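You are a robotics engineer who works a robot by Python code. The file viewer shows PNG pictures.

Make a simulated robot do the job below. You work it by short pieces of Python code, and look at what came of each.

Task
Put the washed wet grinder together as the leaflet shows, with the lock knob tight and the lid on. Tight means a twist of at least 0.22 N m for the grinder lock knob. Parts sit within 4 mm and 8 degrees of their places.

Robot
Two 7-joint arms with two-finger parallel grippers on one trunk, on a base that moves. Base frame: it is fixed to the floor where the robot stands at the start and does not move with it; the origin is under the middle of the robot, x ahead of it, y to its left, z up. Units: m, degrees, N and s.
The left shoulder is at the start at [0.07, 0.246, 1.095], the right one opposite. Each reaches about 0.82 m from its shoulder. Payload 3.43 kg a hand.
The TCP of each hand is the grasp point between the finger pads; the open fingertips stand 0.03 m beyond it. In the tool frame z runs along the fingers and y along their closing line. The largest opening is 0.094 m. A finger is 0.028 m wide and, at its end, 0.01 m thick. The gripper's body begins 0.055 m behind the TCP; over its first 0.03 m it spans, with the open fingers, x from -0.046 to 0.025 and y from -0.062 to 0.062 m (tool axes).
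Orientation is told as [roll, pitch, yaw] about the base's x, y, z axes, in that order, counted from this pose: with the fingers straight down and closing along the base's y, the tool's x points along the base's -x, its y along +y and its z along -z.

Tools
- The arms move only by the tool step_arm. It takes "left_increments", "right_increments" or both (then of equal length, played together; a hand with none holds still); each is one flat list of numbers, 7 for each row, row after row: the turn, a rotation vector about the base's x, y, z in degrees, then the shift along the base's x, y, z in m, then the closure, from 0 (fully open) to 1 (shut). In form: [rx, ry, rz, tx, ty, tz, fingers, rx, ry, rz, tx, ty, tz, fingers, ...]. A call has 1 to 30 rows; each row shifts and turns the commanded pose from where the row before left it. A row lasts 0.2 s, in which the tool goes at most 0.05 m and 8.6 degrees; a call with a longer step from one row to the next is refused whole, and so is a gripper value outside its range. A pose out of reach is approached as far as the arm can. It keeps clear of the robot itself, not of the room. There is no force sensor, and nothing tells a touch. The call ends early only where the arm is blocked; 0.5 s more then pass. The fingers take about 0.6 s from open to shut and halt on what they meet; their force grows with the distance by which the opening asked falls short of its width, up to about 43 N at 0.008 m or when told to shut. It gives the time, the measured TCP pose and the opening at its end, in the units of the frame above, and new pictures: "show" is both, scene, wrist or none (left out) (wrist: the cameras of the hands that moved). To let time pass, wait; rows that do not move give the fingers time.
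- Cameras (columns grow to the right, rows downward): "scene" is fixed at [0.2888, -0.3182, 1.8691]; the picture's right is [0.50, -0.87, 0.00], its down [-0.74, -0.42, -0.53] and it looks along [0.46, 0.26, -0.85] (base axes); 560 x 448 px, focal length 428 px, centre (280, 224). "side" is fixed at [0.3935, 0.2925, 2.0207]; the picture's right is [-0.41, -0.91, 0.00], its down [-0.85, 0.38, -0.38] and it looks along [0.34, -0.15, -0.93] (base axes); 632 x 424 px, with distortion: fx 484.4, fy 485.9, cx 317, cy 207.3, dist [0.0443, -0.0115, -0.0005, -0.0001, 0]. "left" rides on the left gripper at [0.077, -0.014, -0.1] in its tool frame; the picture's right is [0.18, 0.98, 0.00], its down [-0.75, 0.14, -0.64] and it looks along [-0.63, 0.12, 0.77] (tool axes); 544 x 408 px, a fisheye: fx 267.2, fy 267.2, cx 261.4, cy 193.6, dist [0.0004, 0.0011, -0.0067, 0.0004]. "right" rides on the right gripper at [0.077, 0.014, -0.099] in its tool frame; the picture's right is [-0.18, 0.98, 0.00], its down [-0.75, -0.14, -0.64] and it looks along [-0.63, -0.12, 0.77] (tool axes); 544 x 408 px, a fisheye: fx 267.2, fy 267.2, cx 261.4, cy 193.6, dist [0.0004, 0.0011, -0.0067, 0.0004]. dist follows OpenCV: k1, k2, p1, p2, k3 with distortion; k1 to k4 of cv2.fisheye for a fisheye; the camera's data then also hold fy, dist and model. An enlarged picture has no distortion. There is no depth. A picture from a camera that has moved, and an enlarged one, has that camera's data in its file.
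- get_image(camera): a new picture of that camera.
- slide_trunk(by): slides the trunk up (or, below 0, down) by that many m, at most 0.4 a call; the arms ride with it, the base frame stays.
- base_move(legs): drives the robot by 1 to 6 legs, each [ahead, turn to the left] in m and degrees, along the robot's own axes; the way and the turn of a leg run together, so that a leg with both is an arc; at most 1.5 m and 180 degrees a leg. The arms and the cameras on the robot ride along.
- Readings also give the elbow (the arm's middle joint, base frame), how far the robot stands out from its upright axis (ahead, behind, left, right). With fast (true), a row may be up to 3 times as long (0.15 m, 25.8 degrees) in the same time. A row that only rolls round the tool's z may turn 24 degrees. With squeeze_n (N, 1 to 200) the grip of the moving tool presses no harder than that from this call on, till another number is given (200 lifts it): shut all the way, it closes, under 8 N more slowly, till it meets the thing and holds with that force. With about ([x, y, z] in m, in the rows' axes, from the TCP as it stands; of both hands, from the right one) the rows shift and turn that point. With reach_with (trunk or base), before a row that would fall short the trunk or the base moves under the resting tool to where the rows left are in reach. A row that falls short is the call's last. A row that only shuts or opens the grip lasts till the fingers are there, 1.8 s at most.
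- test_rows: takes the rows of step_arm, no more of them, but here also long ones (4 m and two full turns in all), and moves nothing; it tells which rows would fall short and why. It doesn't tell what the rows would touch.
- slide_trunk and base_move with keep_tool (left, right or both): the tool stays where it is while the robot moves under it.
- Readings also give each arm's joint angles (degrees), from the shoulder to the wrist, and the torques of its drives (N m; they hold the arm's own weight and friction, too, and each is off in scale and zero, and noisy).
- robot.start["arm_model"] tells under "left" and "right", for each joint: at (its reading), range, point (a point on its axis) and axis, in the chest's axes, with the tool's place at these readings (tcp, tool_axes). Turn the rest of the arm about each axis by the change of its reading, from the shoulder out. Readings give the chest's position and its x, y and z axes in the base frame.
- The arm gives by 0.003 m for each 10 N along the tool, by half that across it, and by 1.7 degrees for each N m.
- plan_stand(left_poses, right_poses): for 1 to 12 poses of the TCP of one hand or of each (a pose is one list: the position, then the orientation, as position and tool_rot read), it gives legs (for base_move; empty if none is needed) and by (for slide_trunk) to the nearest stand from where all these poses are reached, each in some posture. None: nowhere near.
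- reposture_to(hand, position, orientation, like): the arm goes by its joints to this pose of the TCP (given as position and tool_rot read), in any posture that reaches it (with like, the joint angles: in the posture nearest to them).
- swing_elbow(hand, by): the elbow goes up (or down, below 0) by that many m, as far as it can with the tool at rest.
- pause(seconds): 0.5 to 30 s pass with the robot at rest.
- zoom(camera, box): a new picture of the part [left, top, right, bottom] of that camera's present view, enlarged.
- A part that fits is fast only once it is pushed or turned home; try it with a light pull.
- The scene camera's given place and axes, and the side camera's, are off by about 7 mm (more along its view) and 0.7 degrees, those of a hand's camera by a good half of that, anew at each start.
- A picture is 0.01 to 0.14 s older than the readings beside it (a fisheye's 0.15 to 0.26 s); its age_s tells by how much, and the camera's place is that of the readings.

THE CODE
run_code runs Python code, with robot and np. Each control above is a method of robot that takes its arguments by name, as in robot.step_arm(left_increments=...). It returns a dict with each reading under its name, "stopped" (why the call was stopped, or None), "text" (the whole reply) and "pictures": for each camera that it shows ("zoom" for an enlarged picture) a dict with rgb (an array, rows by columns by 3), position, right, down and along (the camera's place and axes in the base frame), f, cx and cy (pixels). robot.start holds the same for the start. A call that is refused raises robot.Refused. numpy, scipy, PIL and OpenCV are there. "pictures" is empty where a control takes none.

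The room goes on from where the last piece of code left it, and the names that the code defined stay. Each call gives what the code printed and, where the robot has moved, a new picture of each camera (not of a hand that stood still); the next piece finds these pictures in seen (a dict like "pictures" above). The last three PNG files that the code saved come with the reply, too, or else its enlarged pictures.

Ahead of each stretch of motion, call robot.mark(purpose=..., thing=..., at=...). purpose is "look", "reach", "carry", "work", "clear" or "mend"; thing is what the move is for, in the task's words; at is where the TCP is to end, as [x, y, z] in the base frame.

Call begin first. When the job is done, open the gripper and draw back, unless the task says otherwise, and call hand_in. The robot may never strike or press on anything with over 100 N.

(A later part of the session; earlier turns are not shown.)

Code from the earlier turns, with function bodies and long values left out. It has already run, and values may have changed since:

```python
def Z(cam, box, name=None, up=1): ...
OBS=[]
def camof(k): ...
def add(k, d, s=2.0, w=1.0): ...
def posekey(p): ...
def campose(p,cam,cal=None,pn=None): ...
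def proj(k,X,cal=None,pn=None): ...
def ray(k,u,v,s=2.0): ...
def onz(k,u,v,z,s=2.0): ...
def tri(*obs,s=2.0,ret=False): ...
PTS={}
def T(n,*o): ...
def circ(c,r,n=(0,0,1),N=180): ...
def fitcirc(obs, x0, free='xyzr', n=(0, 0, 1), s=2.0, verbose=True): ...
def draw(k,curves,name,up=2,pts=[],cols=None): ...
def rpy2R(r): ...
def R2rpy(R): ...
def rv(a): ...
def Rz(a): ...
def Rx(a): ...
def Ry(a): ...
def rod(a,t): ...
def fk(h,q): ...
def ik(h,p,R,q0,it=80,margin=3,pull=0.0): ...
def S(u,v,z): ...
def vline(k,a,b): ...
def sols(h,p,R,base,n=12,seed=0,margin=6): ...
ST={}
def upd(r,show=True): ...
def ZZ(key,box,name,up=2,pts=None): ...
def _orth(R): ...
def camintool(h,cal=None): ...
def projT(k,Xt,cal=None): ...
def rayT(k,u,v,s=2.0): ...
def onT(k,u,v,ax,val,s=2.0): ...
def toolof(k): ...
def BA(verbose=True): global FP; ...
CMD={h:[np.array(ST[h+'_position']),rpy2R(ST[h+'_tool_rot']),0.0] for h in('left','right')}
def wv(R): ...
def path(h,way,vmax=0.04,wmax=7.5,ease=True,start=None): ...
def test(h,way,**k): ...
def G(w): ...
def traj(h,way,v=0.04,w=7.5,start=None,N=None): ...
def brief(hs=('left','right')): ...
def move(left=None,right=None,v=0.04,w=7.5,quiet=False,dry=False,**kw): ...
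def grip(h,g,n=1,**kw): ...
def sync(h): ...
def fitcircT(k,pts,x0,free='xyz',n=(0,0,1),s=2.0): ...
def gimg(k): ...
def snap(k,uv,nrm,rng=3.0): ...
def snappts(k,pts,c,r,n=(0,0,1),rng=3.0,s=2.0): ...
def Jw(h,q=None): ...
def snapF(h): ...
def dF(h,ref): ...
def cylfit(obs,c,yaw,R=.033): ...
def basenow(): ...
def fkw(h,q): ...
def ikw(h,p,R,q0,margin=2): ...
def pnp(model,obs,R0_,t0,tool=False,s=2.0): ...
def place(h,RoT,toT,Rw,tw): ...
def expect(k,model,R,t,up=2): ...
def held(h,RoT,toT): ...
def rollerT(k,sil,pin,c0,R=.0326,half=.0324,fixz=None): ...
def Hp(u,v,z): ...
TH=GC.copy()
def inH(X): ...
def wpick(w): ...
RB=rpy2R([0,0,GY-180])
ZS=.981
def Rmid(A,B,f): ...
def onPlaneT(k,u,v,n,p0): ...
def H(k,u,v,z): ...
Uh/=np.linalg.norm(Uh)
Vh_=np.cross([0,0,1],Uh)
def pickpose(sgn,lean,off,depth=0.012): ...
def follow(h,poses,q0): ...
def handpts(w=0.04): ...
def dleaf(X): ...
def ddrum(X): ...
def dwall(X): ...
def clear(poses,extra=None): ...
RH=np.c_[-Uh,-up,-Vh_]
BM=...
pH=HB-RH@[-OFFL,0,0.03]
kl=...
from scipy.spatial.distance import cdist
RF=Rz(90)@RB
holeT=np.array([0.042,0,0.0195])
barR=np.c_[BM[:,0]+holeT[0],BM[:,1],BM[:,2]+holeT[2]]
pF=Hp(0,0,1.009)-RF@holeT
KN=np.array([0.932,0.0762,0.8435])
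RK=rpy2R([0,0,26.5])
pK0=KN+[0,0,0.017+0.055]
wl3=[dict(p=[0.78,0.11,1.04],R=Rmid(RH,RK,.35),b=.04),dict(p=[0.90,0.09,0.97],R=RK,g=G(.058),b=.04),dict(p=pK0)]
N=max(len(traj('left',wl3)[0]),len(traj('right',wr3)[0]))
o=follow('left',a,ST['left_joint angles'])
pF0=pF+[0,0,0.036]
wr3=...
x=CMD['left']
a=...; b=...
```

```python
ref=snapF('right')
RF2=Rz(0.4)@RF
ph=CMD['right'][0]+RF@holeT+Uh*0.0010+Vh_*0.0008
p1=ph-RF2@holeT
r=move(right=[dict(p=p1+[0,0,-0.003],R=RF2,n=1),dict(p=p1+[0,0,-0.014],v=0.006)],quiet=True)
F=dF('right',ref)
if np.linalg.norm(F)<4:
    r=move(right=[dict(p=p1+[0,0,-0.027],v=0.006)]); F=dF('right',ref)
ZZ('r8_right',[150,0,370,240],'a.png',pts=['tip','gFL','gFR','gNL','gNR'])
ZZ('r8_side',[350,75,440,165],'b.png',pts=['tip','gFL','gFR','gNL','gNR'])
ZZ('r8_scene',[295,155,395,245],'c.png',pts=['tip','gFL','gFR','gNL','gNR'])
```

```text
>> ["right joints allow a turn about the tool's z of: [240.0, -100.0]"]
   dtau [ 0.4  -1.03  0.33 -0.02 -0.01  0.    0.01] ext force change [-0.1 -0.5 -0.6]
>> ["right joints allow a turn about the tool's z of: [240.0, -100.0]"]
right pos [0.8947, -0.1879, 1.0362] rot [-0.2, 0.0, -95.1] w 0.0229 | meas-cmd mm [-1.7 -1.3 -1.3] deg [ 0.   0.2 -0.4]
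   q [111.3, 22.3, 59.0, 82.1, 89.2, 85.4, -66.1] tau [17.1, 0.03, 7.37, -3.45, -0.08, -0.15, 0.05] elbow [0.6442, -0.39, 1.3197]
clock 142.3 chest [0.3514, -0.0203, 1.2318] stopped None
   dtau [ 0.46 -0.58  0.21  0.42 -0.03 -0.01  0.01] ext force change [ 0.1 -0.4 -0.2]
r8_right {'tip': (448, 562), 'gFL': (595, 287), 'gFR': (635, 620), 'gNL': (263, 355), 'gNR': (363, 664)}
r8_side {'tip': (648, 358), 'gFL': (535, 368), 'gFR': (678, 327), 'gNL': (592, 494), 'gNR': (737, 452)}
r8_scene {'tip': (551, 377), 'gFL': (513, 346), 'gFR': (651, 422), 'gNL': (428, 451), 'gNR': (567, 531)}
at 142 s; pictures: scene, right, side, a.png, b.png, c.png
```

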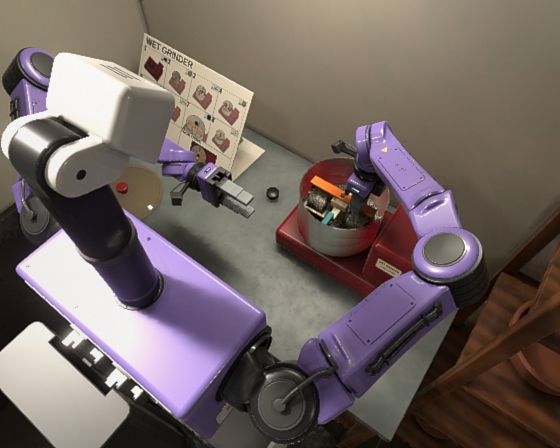

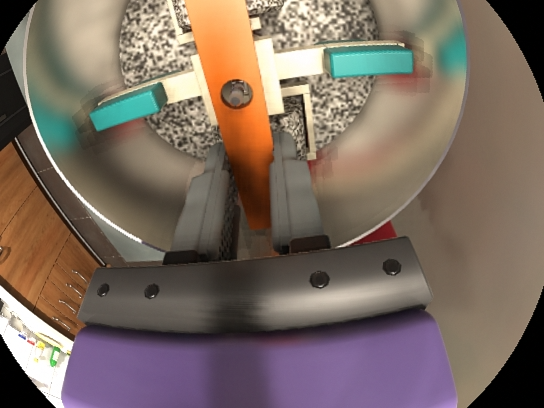

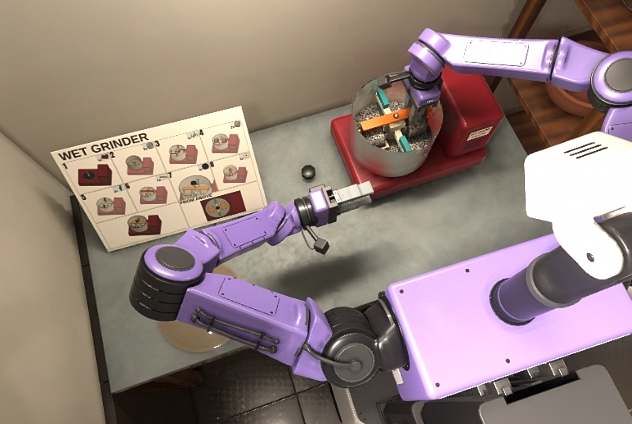

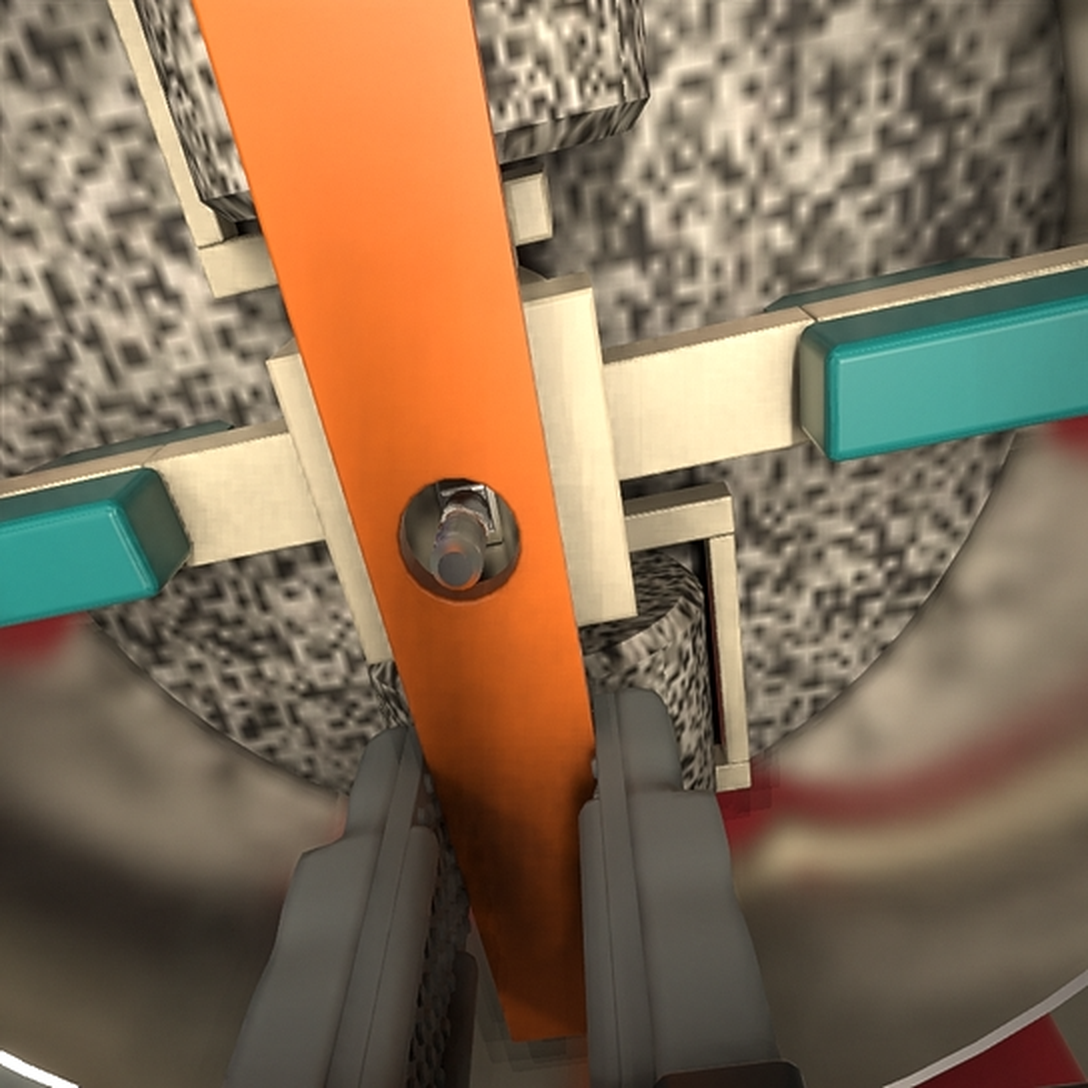

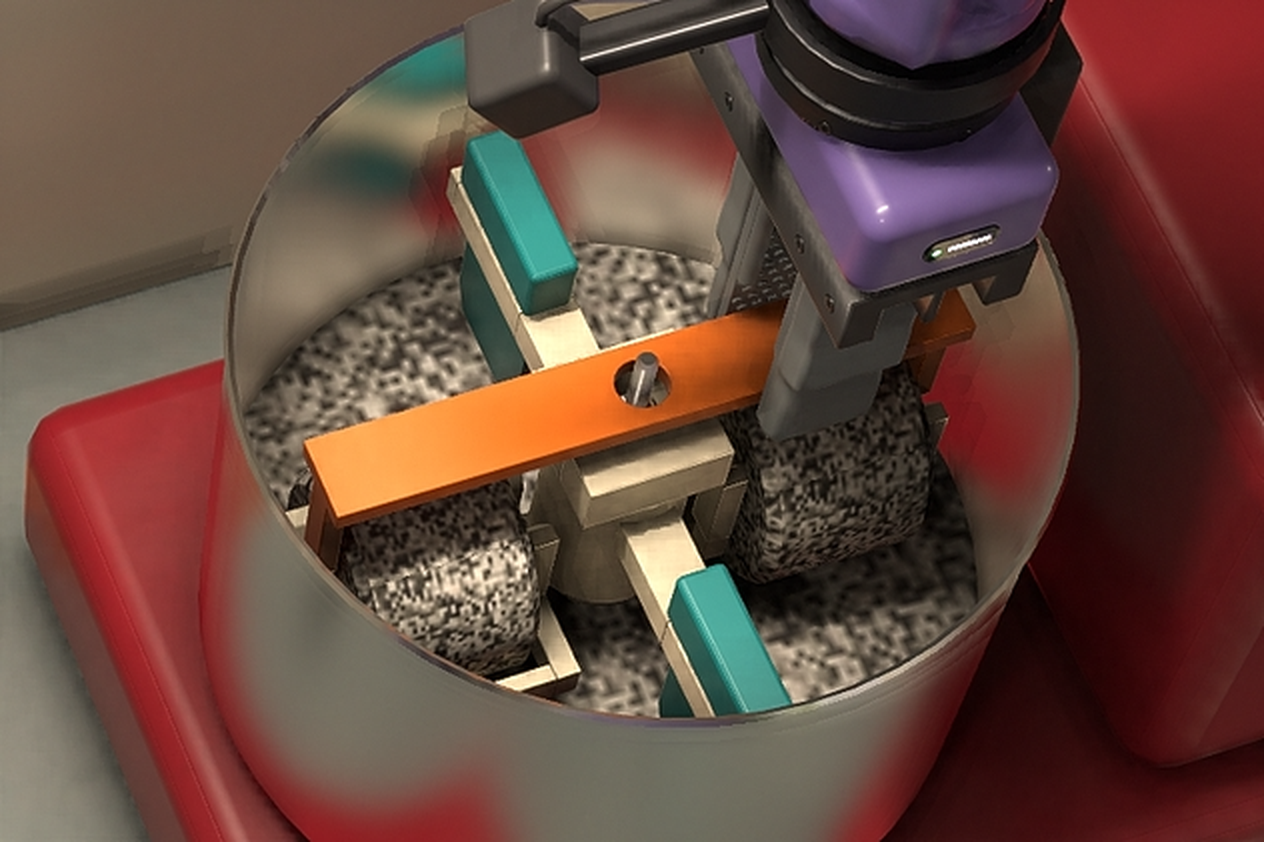

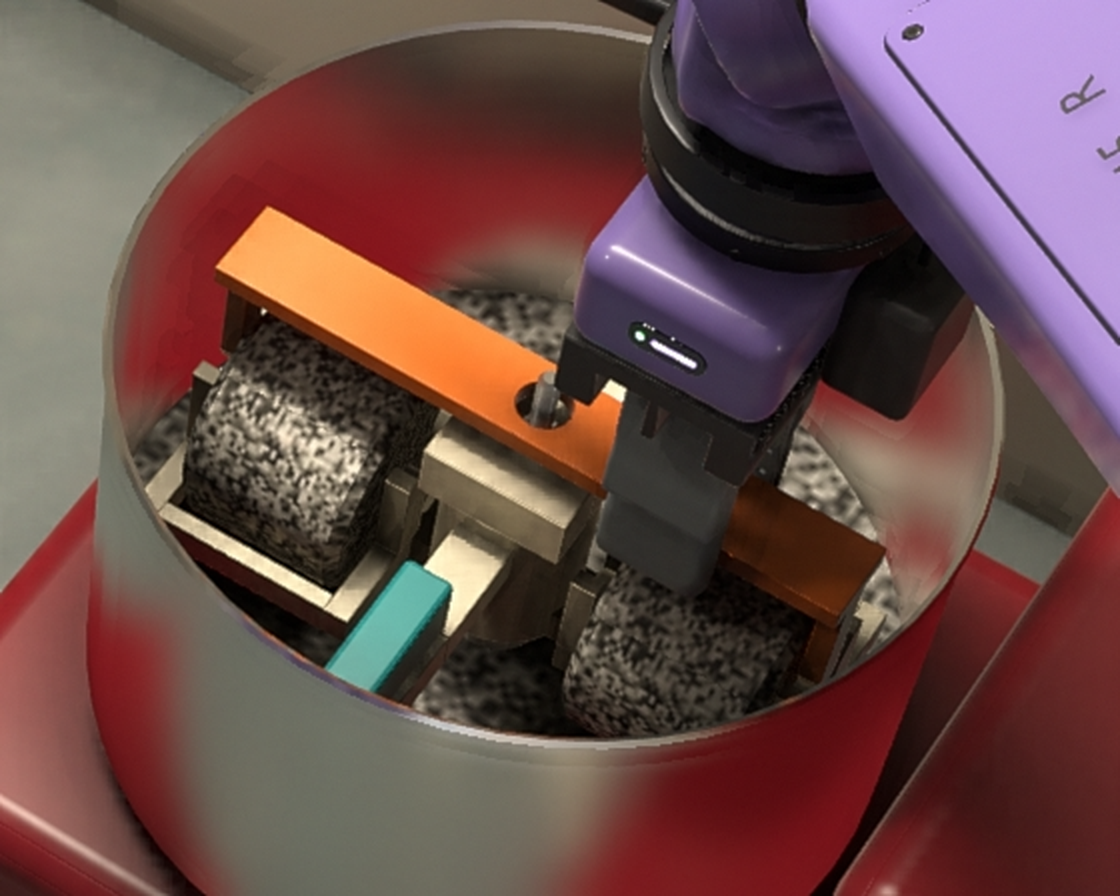

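```python
p=CMD['right'][0]+Vh_*0.0008+Uh*0.0003
r=move(right=[dict(p=p+[0,0,-0.001],n=1),dict(p=p+[0,0,-0.0075],v=0.003)]); F=dF('right',ref)
ZZ('r9_right',[150,0,370,240],'a.png',pts=[])
ZZ('r9_side',[350,75,440,165],'b.png',pts=[])
ZZ('r9_scene',[295,155,395,245],'c.png',pts=[])
```

```text
>> ["right joints allow a turn about the tool's z of: [240.0, -100.0]"]
right pos [0.896, -0.186, 1.0297] rot [-0.1, 0.0, -95.0] w 0.0229 | meas-cmd mm [-0.8 -0.2 -0.3] deg [ 0.   0.1 -0.3]
   q [110.6, 22.1, 58.9, 82.0, 88.9, 84.5, -65.6] tau [16.32, 0.48, 7.63, -3.2, 0.01, -0.14, 0.04] elbow [0.6461, -0.389, 1.3155]
clock 143.4 chest [0.3513, -0.0203, 1.2319] stopped None
   dtau [-0.32 -0.13  0.47  0.67  0.06  0.    0.  ] ext force change [ 0.3 -0.9  0.1]
r9_right {}
r9_side {}
r9_scene {}
at 143 s; pictures: scene, right, side, a.png, b.png, c.png
```

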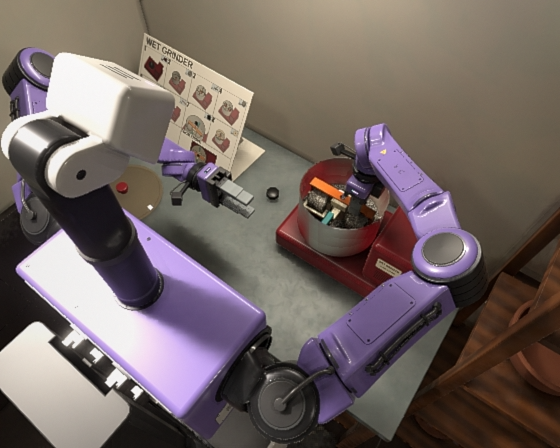

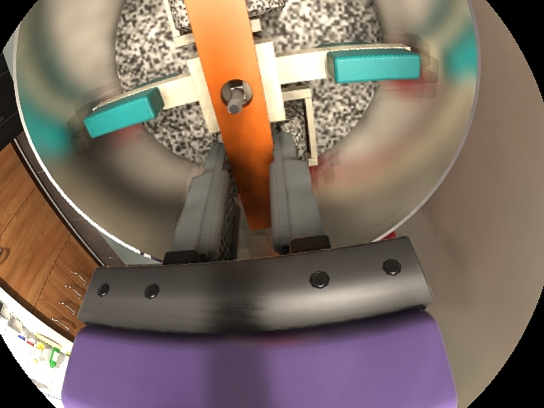

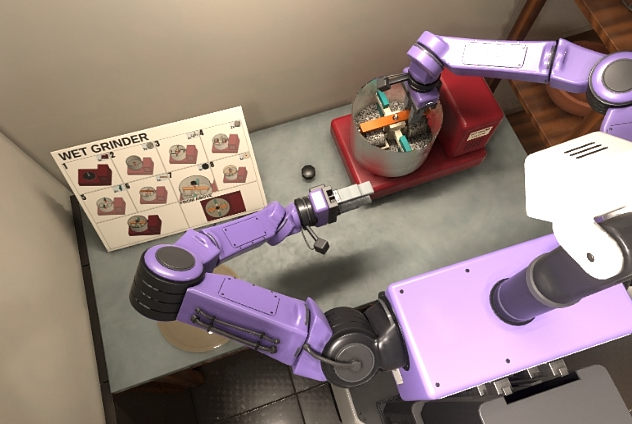

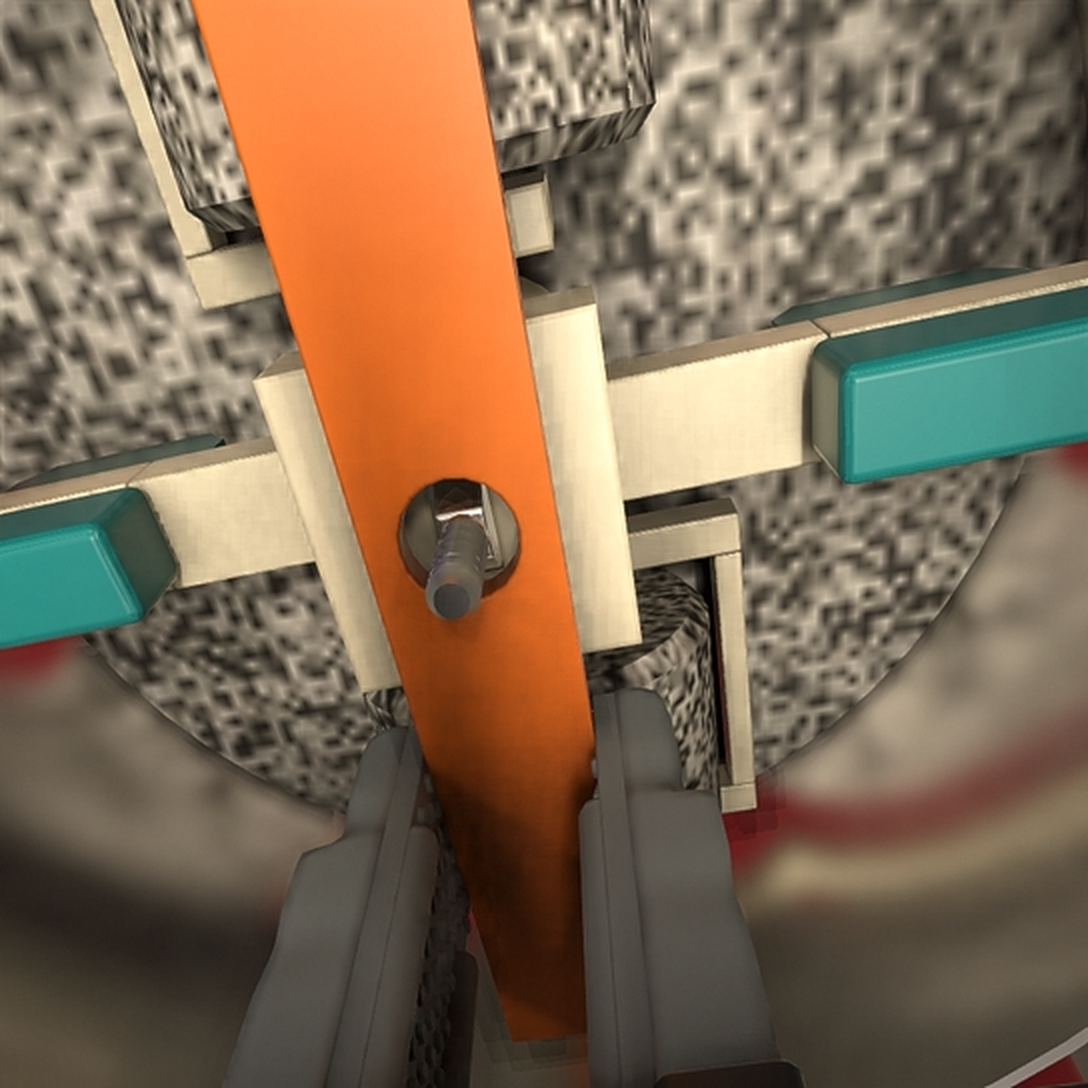

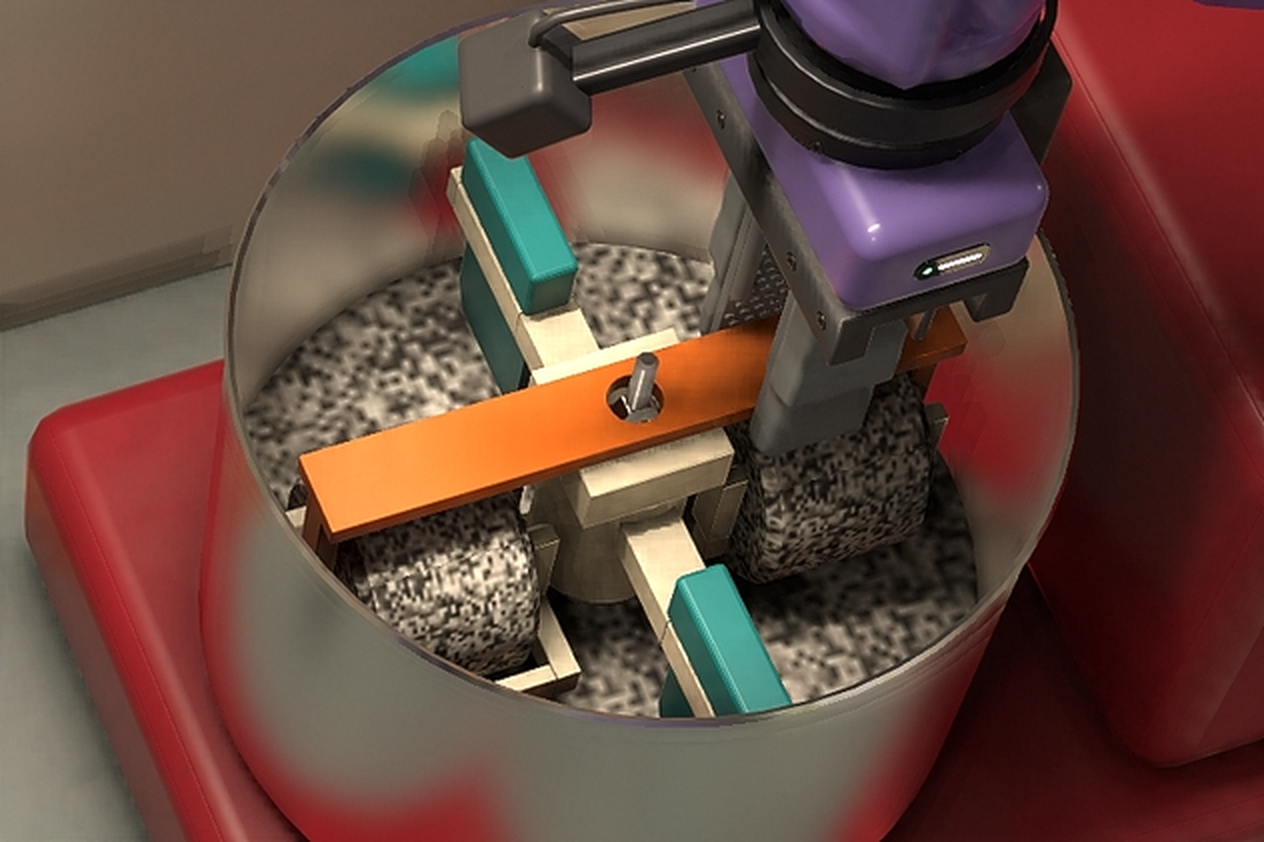

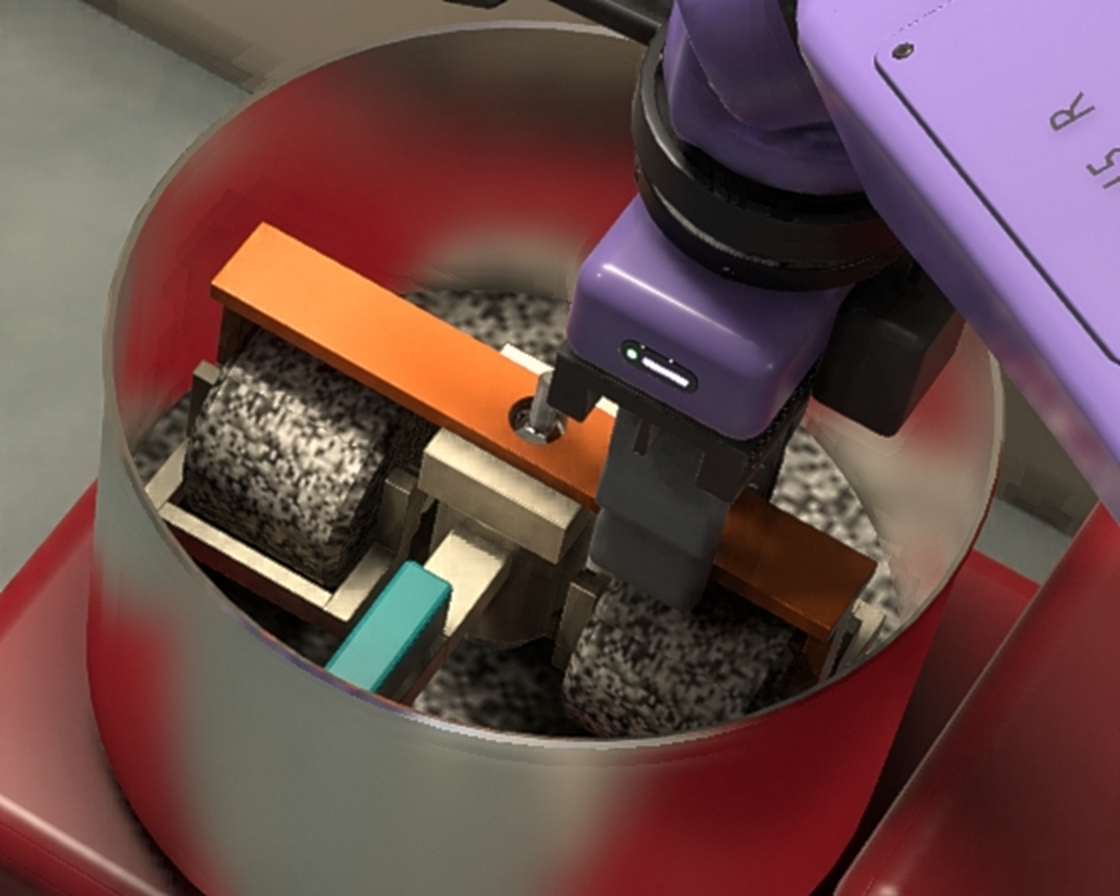

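```python
for a,b in [((299,456),(263,222)),((331,533),(211,286)),((966,345),(828,633)),((635,399),(538,421)),((592,497),(424,452)),((733,453),(565,531)),((677,331),(651,422))][:6]:
    X,e=tri(('r9_side',*a),('r9_scene',*b),ret=True); print(inH(X),round(X[2],4),np.round(e,2))
# block in the hand's frame against the bar's top face
for z in(0.025,0.026,0.027,0.028):
    B=np.array([onT('r9_right',*uv,2,z) for uv in[(596,304),(641,642),(365,691),(254,381)]]); print(z,np.round(1000*np.linalg.norm(B-np.roll(B,1,0),axis=1),1),np.round(1000*B.mean(0),1))
for z in(0.019,0.020,0.021):
    print(z,[np.round(1000*onT('r9_right',*uv,2,z),1).tolist() for uv in[(193,0),(471,0),(420,745),(592,720),(460,538)]])
```

```text
[12.3 90.   6.9] 1.0099 [0.01 0.01]
[-11.2  90.1   5.5] 1.0085 [0.25 0.25]
[-12.2 -86.5   5. ] 1.008 [0.07 0.07]
[0.2 1.6 6.1] 1.0091 [0.07 0.07]
[-20.3  21.2   0.4] 1.0034 [0.07 0.07]
[-19.4 -18.9  -1.1] 1.002 [0.11 0.11]
0.025 [39.1 39.2 38.6 39. ] [42.4  0.5 25. ]
0.026 [39.4 39.5 38.9 39.4] [42.1  0.4 26. ]
0.027 [39.8 39.8 39.2 39.7] [41.8  0.2 27. ]
0.028 [40.1 40.1 39.5 40. ] [41.5  0.1 28. ]
0.019 [[91.6, -11.4, 19.0], [87.2, 12.4, 19.0], [16.4, -11.8, 19.0], [15.9, 12.0, 19.0], [42.6, 0.3, 19.0]]
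0.02 [[91.7, -11.7, 20.0], [87.3, 12.4, 20.0], [15.8, -12.1, 20.0], [15.3, 12.0, 20.0], [42.2, 0.2, 20.0]]
0.021 [[91.8, -11.9, 21.0], [87.4, 12.3, 21.0], [15.3, -12.3, 21.0], [14.8, 11.9, 21.0], [41.9, 0.0, 21.0]]
at 143 s; pictures: none, as the robot has not moved
```

```python
add('r1k_left',{k:kl[k] for k in('k0','k1','k2','k3','k4')})
add('r0_side',{'k2':(762,596),'k3':(810,591),'k4':(853,618),'k1':(720,634)})
add('r0_scene',{'k2':(456,640),'k1':(397,638),'k3':(495,678),'k0':(355,667)})
BA(verbose=['k0','k1','k2','k3','k4'])
zt=np.mean([PTS[k][2] for k in('k0','k1','k2','k3','k4')])
K=np.array([onz('r1k_left',*kl[n],zt) for n in kl]); KN=K.mean(0); print(KN,np.round(np.linalg.norm(K-KN,axis=1)*1000,1))
for k,uv in(('k0',(559,281)),('k1',(782,369)),('k2',(913,567))):
    t,d=ray('r1k_left',*uv); s=((K[int(k[1])]-t)[:2]@d[:2])/(d[:2]@d[:2]); print(k,'bottom z',(t+s*d)[2])
for key,uv,kk in(('r0_side',(826,737),5),('r0_side',(768,741),6),('r0_scene',(447,785),6),('r0_scene',(389,783),7)):
    t,d=ray(key,*uv); 
    j=np.argmin([abs(np.cross(d[:2],(x-t)[:2])) for x in K[4:]])+4
    s=((K[j]-t)[:2]@d[:2])/(d[:2]@d[:2]); print(key,j,'bottom z',(t+s*d)[2])
```

```text
scene [-4.8  1.5  6.6] [ 0.27  0.2  -0.55]  sd [1.3 1.3 1. ] [0.07 0.07 0.05]
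side [-1.9  1.3 -1.2] [-0.22  0.18  0.14]  sd [1.6 1.6 1.1] [0.08 0.07 0.05]
left [-2.5 -4.2 -7.2] [ 0.18  0.16 -0.19]  sd [0.2 0.4 0.6] [0.09 0.08 0.06]
right [ 3.3 -4.   1.9] [-0.05  0.18 -0.08]  sd [0.2 0.3 0.6] [0.07 0.06 0.05]
finger [0.0007 0.0137 0.0299] res 1.8
aNL [ 0.5378 -0.2592  0.8601] [0.4 0.4 0.8] max err 2.6 [('h_side', [0.6, 2.6])]
k0 [0.9296 0.0955 0.842 ] [0.5 0.4 0.8] max err 0.6 []
k1 [0.9439 0.0906 0.8419] [0.4 0.4 0.8] max err 1.5 []
k2 [0.9507 0.0769 0.8418] [0.4 0.4 0.8] max err 3.2 [('r0_side', [-3.2, 0.2])]
k3 [0.9459 0.0623 0.8416] [0.4 0.4 0.8] max err 0.8 []
k4 [0.9327 0.0563 0.8434] [0.4 0.5 1. ] max err 0.9 []
[0.931  0.0757 0.8421] [19.9 19.9 19.9 20.  19.9 19.8 20.  19.9]
k0 bottom z 0.8281788027115783
k1 bottom z 0.8285393135643184
k2 bottom z 0.8283344791584916
r0_side 6 bottom z 0.8264448974756717
r0_side 7 bottom z 0.8269396995254561
r0_scene 5 bottom z 0.8272674917114651
r0_scene 6 bottom z 0.8268882316469355
at 143 s; pictures: none, as the robot has not moved
```

```python
robot.mark(purpose='clear',thing='bar',at=np.round(CMD['right'][0]+[0,0,0.07],3).tolist())
r=move(right=[dict(dp=[0,0,-0.001],n=1),dict(g=G(.042),n=2)],quiet=True); dF('right',ref)
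r=move(right=[dict(dp=[0,0,0.02],v=.02),dict(dp=[-0.005,-0.005,0.05])],quiet=True)
RK=rpy2R([0,0,26.4]); pK=np.r_[KN[:2],0.860]; pK0=pK+[0,0,0.05]
wl3=[dict(p=[0.78,0.10,1.04],R=Rmid(RH,RK,.35),b=.04),dict(p=[0.90,0.088,0.97],R=RK,g=G(.058),b=.04),dict(p=pK0)]
wr4=[dict(dp=[-0.04,-0.04,0.03],b=.03),dict(p=[0.66,-0.34,1.13],R=Rz(-30)@RF)]
N=max(len(traj('left',wl3)[0]),len(traj('right',wr4)[0]))
a=traj('left',wl3,N=N)[1]; b=traj('right',wr4,N=N)[1]
print([int(1000*cdist(x[0]+handpts(.05)@x[1].T,y[0]+handpts(.04)@y[1].T).min()) for x,y in zip(a,b)],clear(a))
o=follow('right',b,ST['right_joint angles']); print(np.round(o[-1][0]),max(e for q,e in o),fkw('right',o[-1][0])[2][3])
robot.mark(purpose='reach',thing='lock knob',at=np.round(pK,3).tolist())
if move(left=wl3,right=wr4,dry=True):
    r=move(left=wl3,right=wr4)
    ZZ('s0_left',[190,30,350,190],'a.png',pts=['k0','k1','k2','k3','k4'])
    ZZ('s0_scene',[295,155,395,245],'b.png',pts=['tip'])
    ZZ('s0_side',[350,75,440,165],'c.png',pts=['tip'])
```

```text
>> ["right joints allow a turn about the tool's z of: [240.0, -100.0]"]
   dtau [ 1.11 -0.43  0.2  -0.11  0.03  0.07 -0.04] ext force change [ 0.4  0.2 -1.5]
>> ["right joints allow a turn about the tool's z of: [240.0, -100.0]"]
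[170, 173, 185, 203, 221, 239, 252, 260, 263, 266, 262, 259, 256, 260, 276, 306, 323] {'leaflet': np.float64(54.0), 'drum': np.float64(35.0), 'wall': np.float64(106.0), 'table': np.float64(62.0)}
[154.  80.  43. 136.  69. 116. -48.] 7.228788769619019e-05 [ 0.408  -0.5591  1.2833]
16 rows: every row is in reach
>> ["left joints allow a turn about the tool's z of: [270.0, -70.0]", "right joints allow a turn about the tool's z of: [220.0, -120.0]"]
left pos [0.9322, 0.0758, 0.9087] rot [0.0, 0.0, 26.3] w 0.0576 | meas-cmd mm [ 1.2  0.1 -1.3] deg [-0.  -0.  -0.1]
   q [119.3, -11.3, 1.5, 79.8, 18.4, -45.4, 50.4] tau [24.15, 3.32, -0.54, -7.46, 0.05, -0.07, -0.26] elbow [0.705, 0.1289, 1.3419]
right pos [0.6588, -0.3387, 1.1289] rot [0.1, -0.3, -125.2] w 0.0416 | meas-cmd mm [-1.2  1.3 -1.1] deg [-0.3  0.1 -0.1]
   q [153.9, 80.6, 43.2, 136.6, 68.7, 117.2, -48.0] tau [6.99, -7.79, 6.46, -3.33, 0.05, -0.07, 0.0] elbow [0.4066, -0.5607, 1.2791]
clock 150.4 chest [0.3509, -0.02, 1.2291] stopped None
s0_left {'k0': (627, 839), 'k1': (528, 895), 'k2': (413, 876), 'k3': (340, 788), 'k4': (359, 687)}
s0_scene {'tip': (551, 377)}
s0_side {'tip': (648, 358)}
at 150 s; pictures: scene, right, left, side, a.png, b.png, c.png
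```

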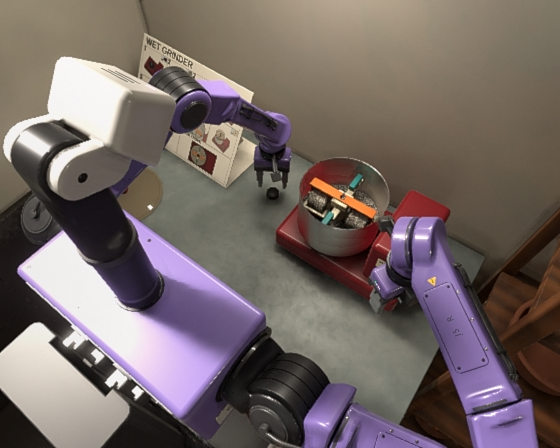

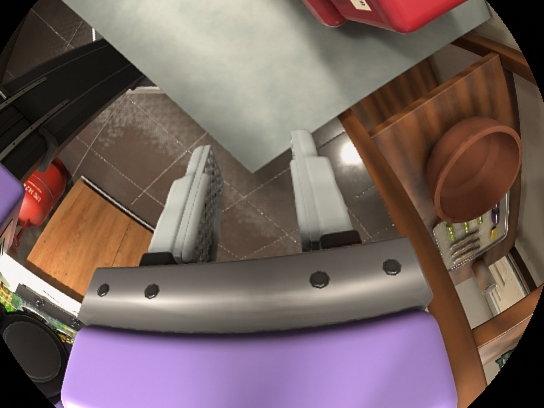

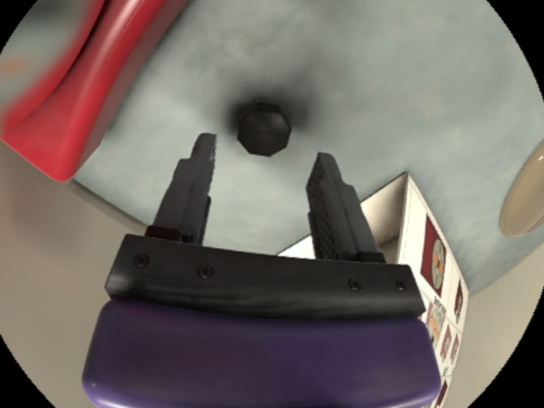

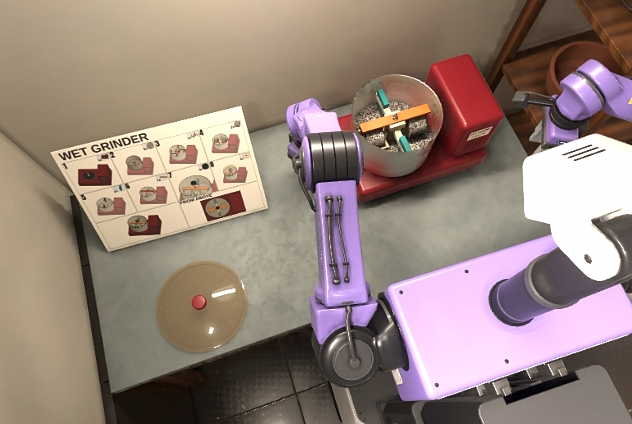

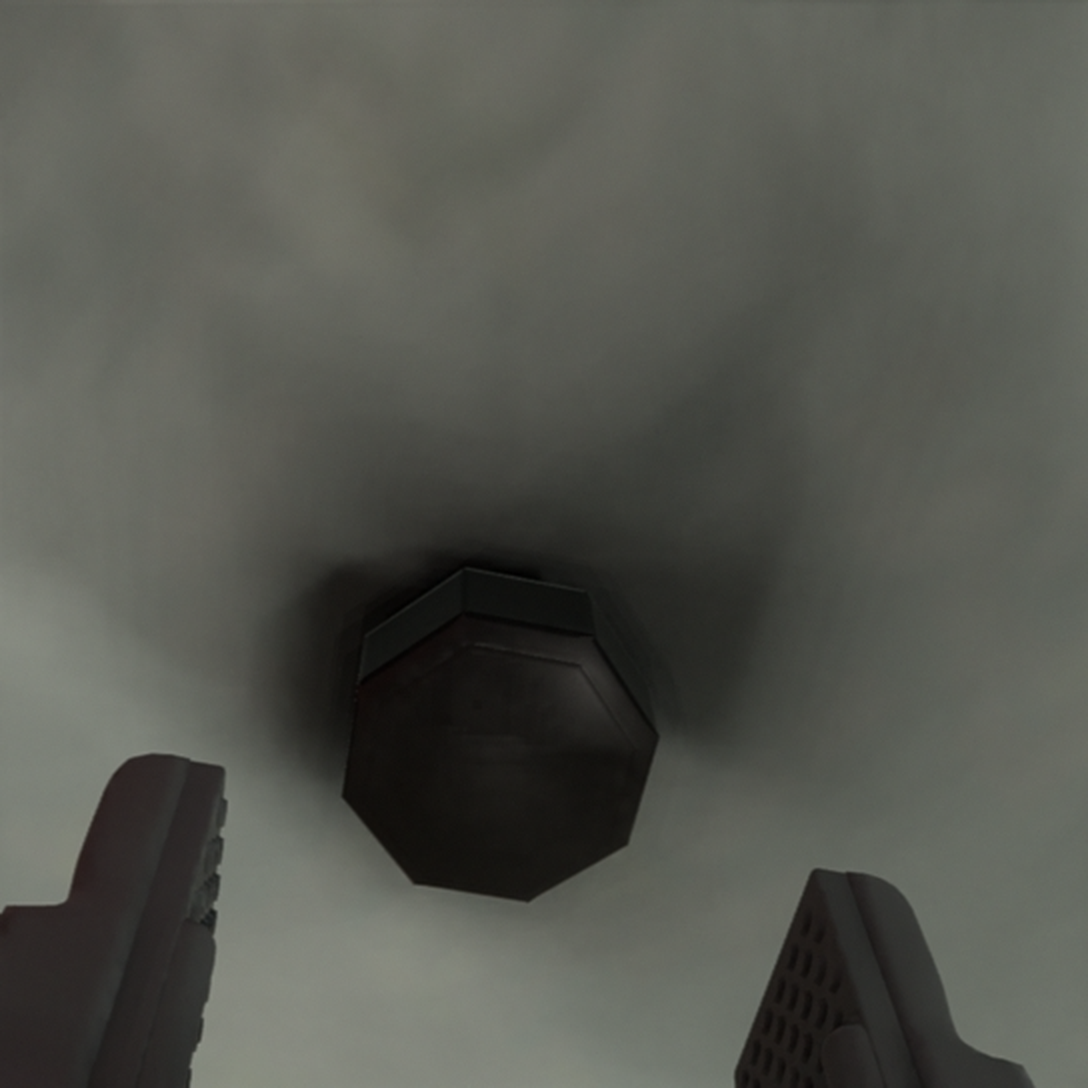

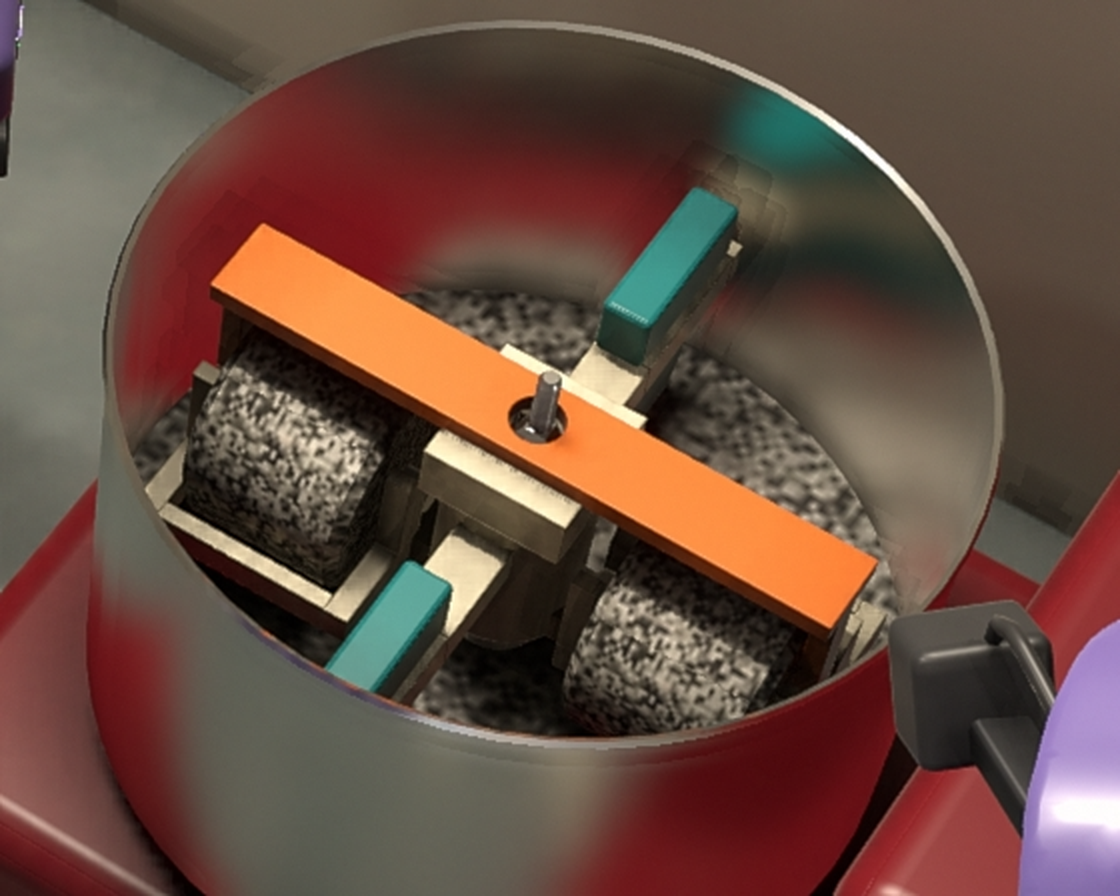

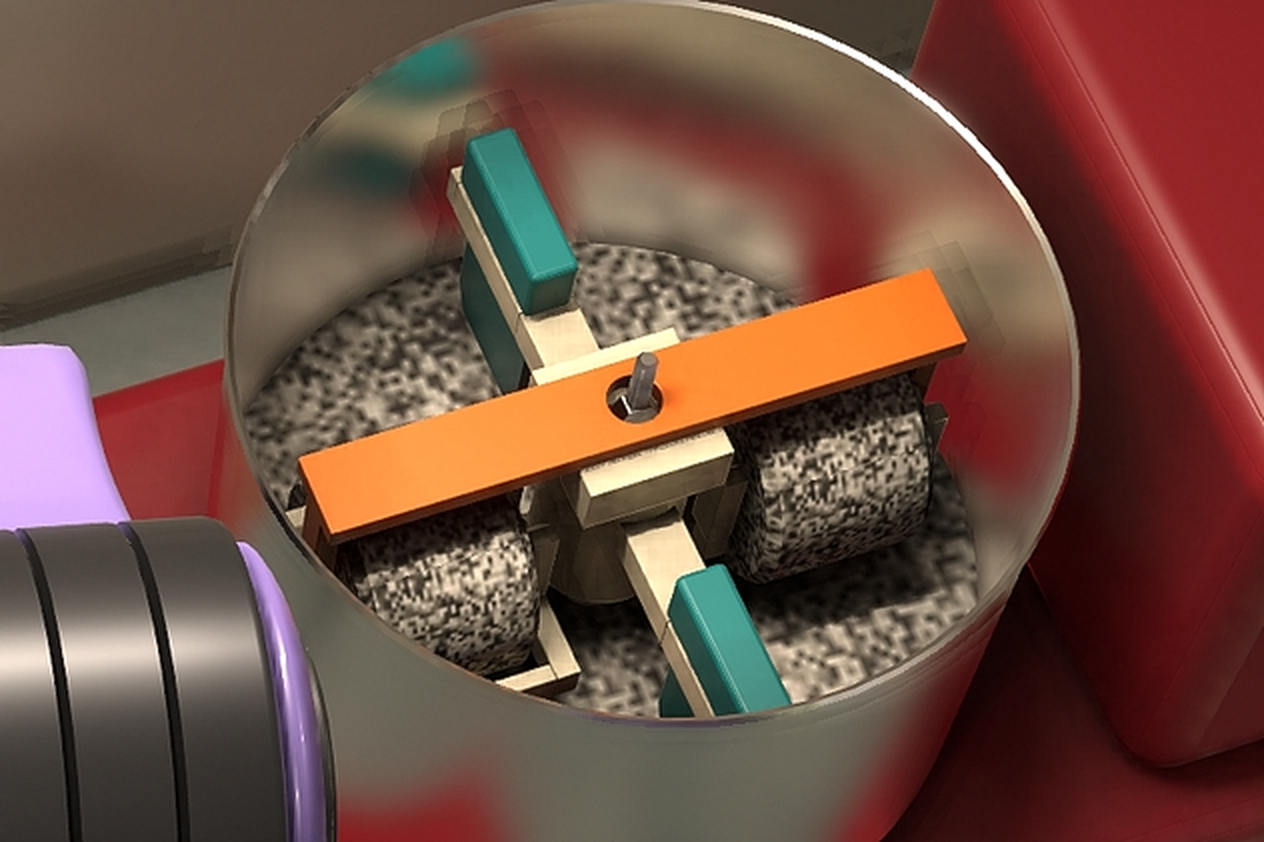

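```python
kc={'k0':(628,845),'k1':(528,902),'k2':(415,884),'k3':(342,796),'k4':(357,687),'k5':(466,613),'k6':(592,636),'k7':(659,738)}
add('s0_left',{k:kc[k] for k in('k0','k1','k2','k3','k4')})
add('s0_side',{'tip':(647,359)}); add('s0_scene',{'tip':(550,377)})
OBS[:]=[o for o in OBS if not(o[0]=='r0_side' and o[2]=='k2')]
BA(verbose=['k0','k1','k2','k3','k4','tip'])
R_,p_=toolof('s0_left'); print(p_,ST['left_position'])
zk=np.mean([(R_.T@(PTS[k]-p_))[2] for k in('k0','k1','k2','k3','k4')])
K=np.array([onT('s0_left',*kc[n],2,zk) for n in kc]); c=K.mean(0); print(np.round(c*1000,1),np.round(np.linalg.norm(K-c,axis=1)*1000,1),np.round(np.degrees(np.arctan2((K-c)[:,1],(K-c)[:,0]))%45,1))
```

```text
scene [-4.7  1.7  6.6] [ 0.29  0.19 -0.55]  sd [1.3 1.3 1. ] [0.06 0.06 0.05]
side [-1.6  1.4 -1.2] [-0.21  0.17  0.14]  sd [1.6 1.6 1. ] [0.08 0.07 0.05]
left [-2.5 -4.2 -7.3] [ 0.16  0.16 -0.18]  sd [0.2 0.4 0.6] [0.09 0.08 0.06]
right [ 3.3 -4.   1.8] [-0.05  0.18 -0.09]  sd [0.2 0.3 0.6] [0.07 0.06 0.05]
finger [0.0007 0.0137 0.0299] res 1.7
aNL [ 0.5378 -0.2592  0.8602] [0.4 0.4 0.8] max err 2.6 [('h_side', [0.6, 2.6])]
k0 [0.9297 0.0956 0.842 ] [0.4 0.4 0.8] max err 0.5 []
k1 [0.9441 0.0908 0.842 ] [0.4 0.4 0.8] max err 1.4 []
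k2 [0.9508 0.0772 0.8421] [0.4 0.4 0.8] max err 0.4 []
k3 [0.946  0.0626 0.8418] [0.4 0.4 0.8] max err 1.1 []
k4 [0.9325 0.0561 0.8427] [0.4 0.4 0.8] max err 1.8 []
tip [ 0.8993 -0.1445  1.0276] [0.3 0.3 0.6] max err 0.5 []
[0.931  0.0755 0.9094] [0.9322, 0.0758, 0.9087]
[-0.2  0.3 67.3] [19.9 19.8 19.8 19.9 19.9 19.9 19.9 19.9] [22.2 22.4 22.  22.9 21.  23.  21.9 22.7]
at 150 s; pictures: none, as the robot has not moved
```

```python
pK=CMD['left'][0]+RK@[-0.0002,0.0003,0.049]
r=move(left=[dict(p=pK+[0,0,0.012],v=0.03,g=G(.052),b=.006),dict(p=pK,v=0.012),dict(g=G(.04),n=1),dict(g=1.0,n=2)])
ZZ('s1_left',[190,60,350,220],'a.png',pts=['k0','k1','k2','k3','k4'])
```

```text
>> ["left joints allow a turn about the tool's z of: [270.0, -90.0]"]
left pos [0.9283, 0.0758, 0.8604] rot [0.1, 0.0, 26.3] w 0.0364 | meas-cmd mm [-2.7 -0.2 -0.6] deg [ 0.1  0.  -0.1]
   q [110.9, -11.7, 0.3, 75.1, 17.4, -41.4, 49.4] tau [23.27, 1.71, -0.72, -6.91, 0.13, -0.16, -0.23] elbow [0.7165, 0.1283, 1.3044]
clock 152.4 chest [0.3511, -0.0216, 1.2313] stopped None
s1_left {'k0': (661, 918), 'k1': (531, 982), 'k2': (383, 962), 'k3': (286, 859), 'k4': (305, 735)}
at 152 s; pictures: scene, left, side, a.png
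```

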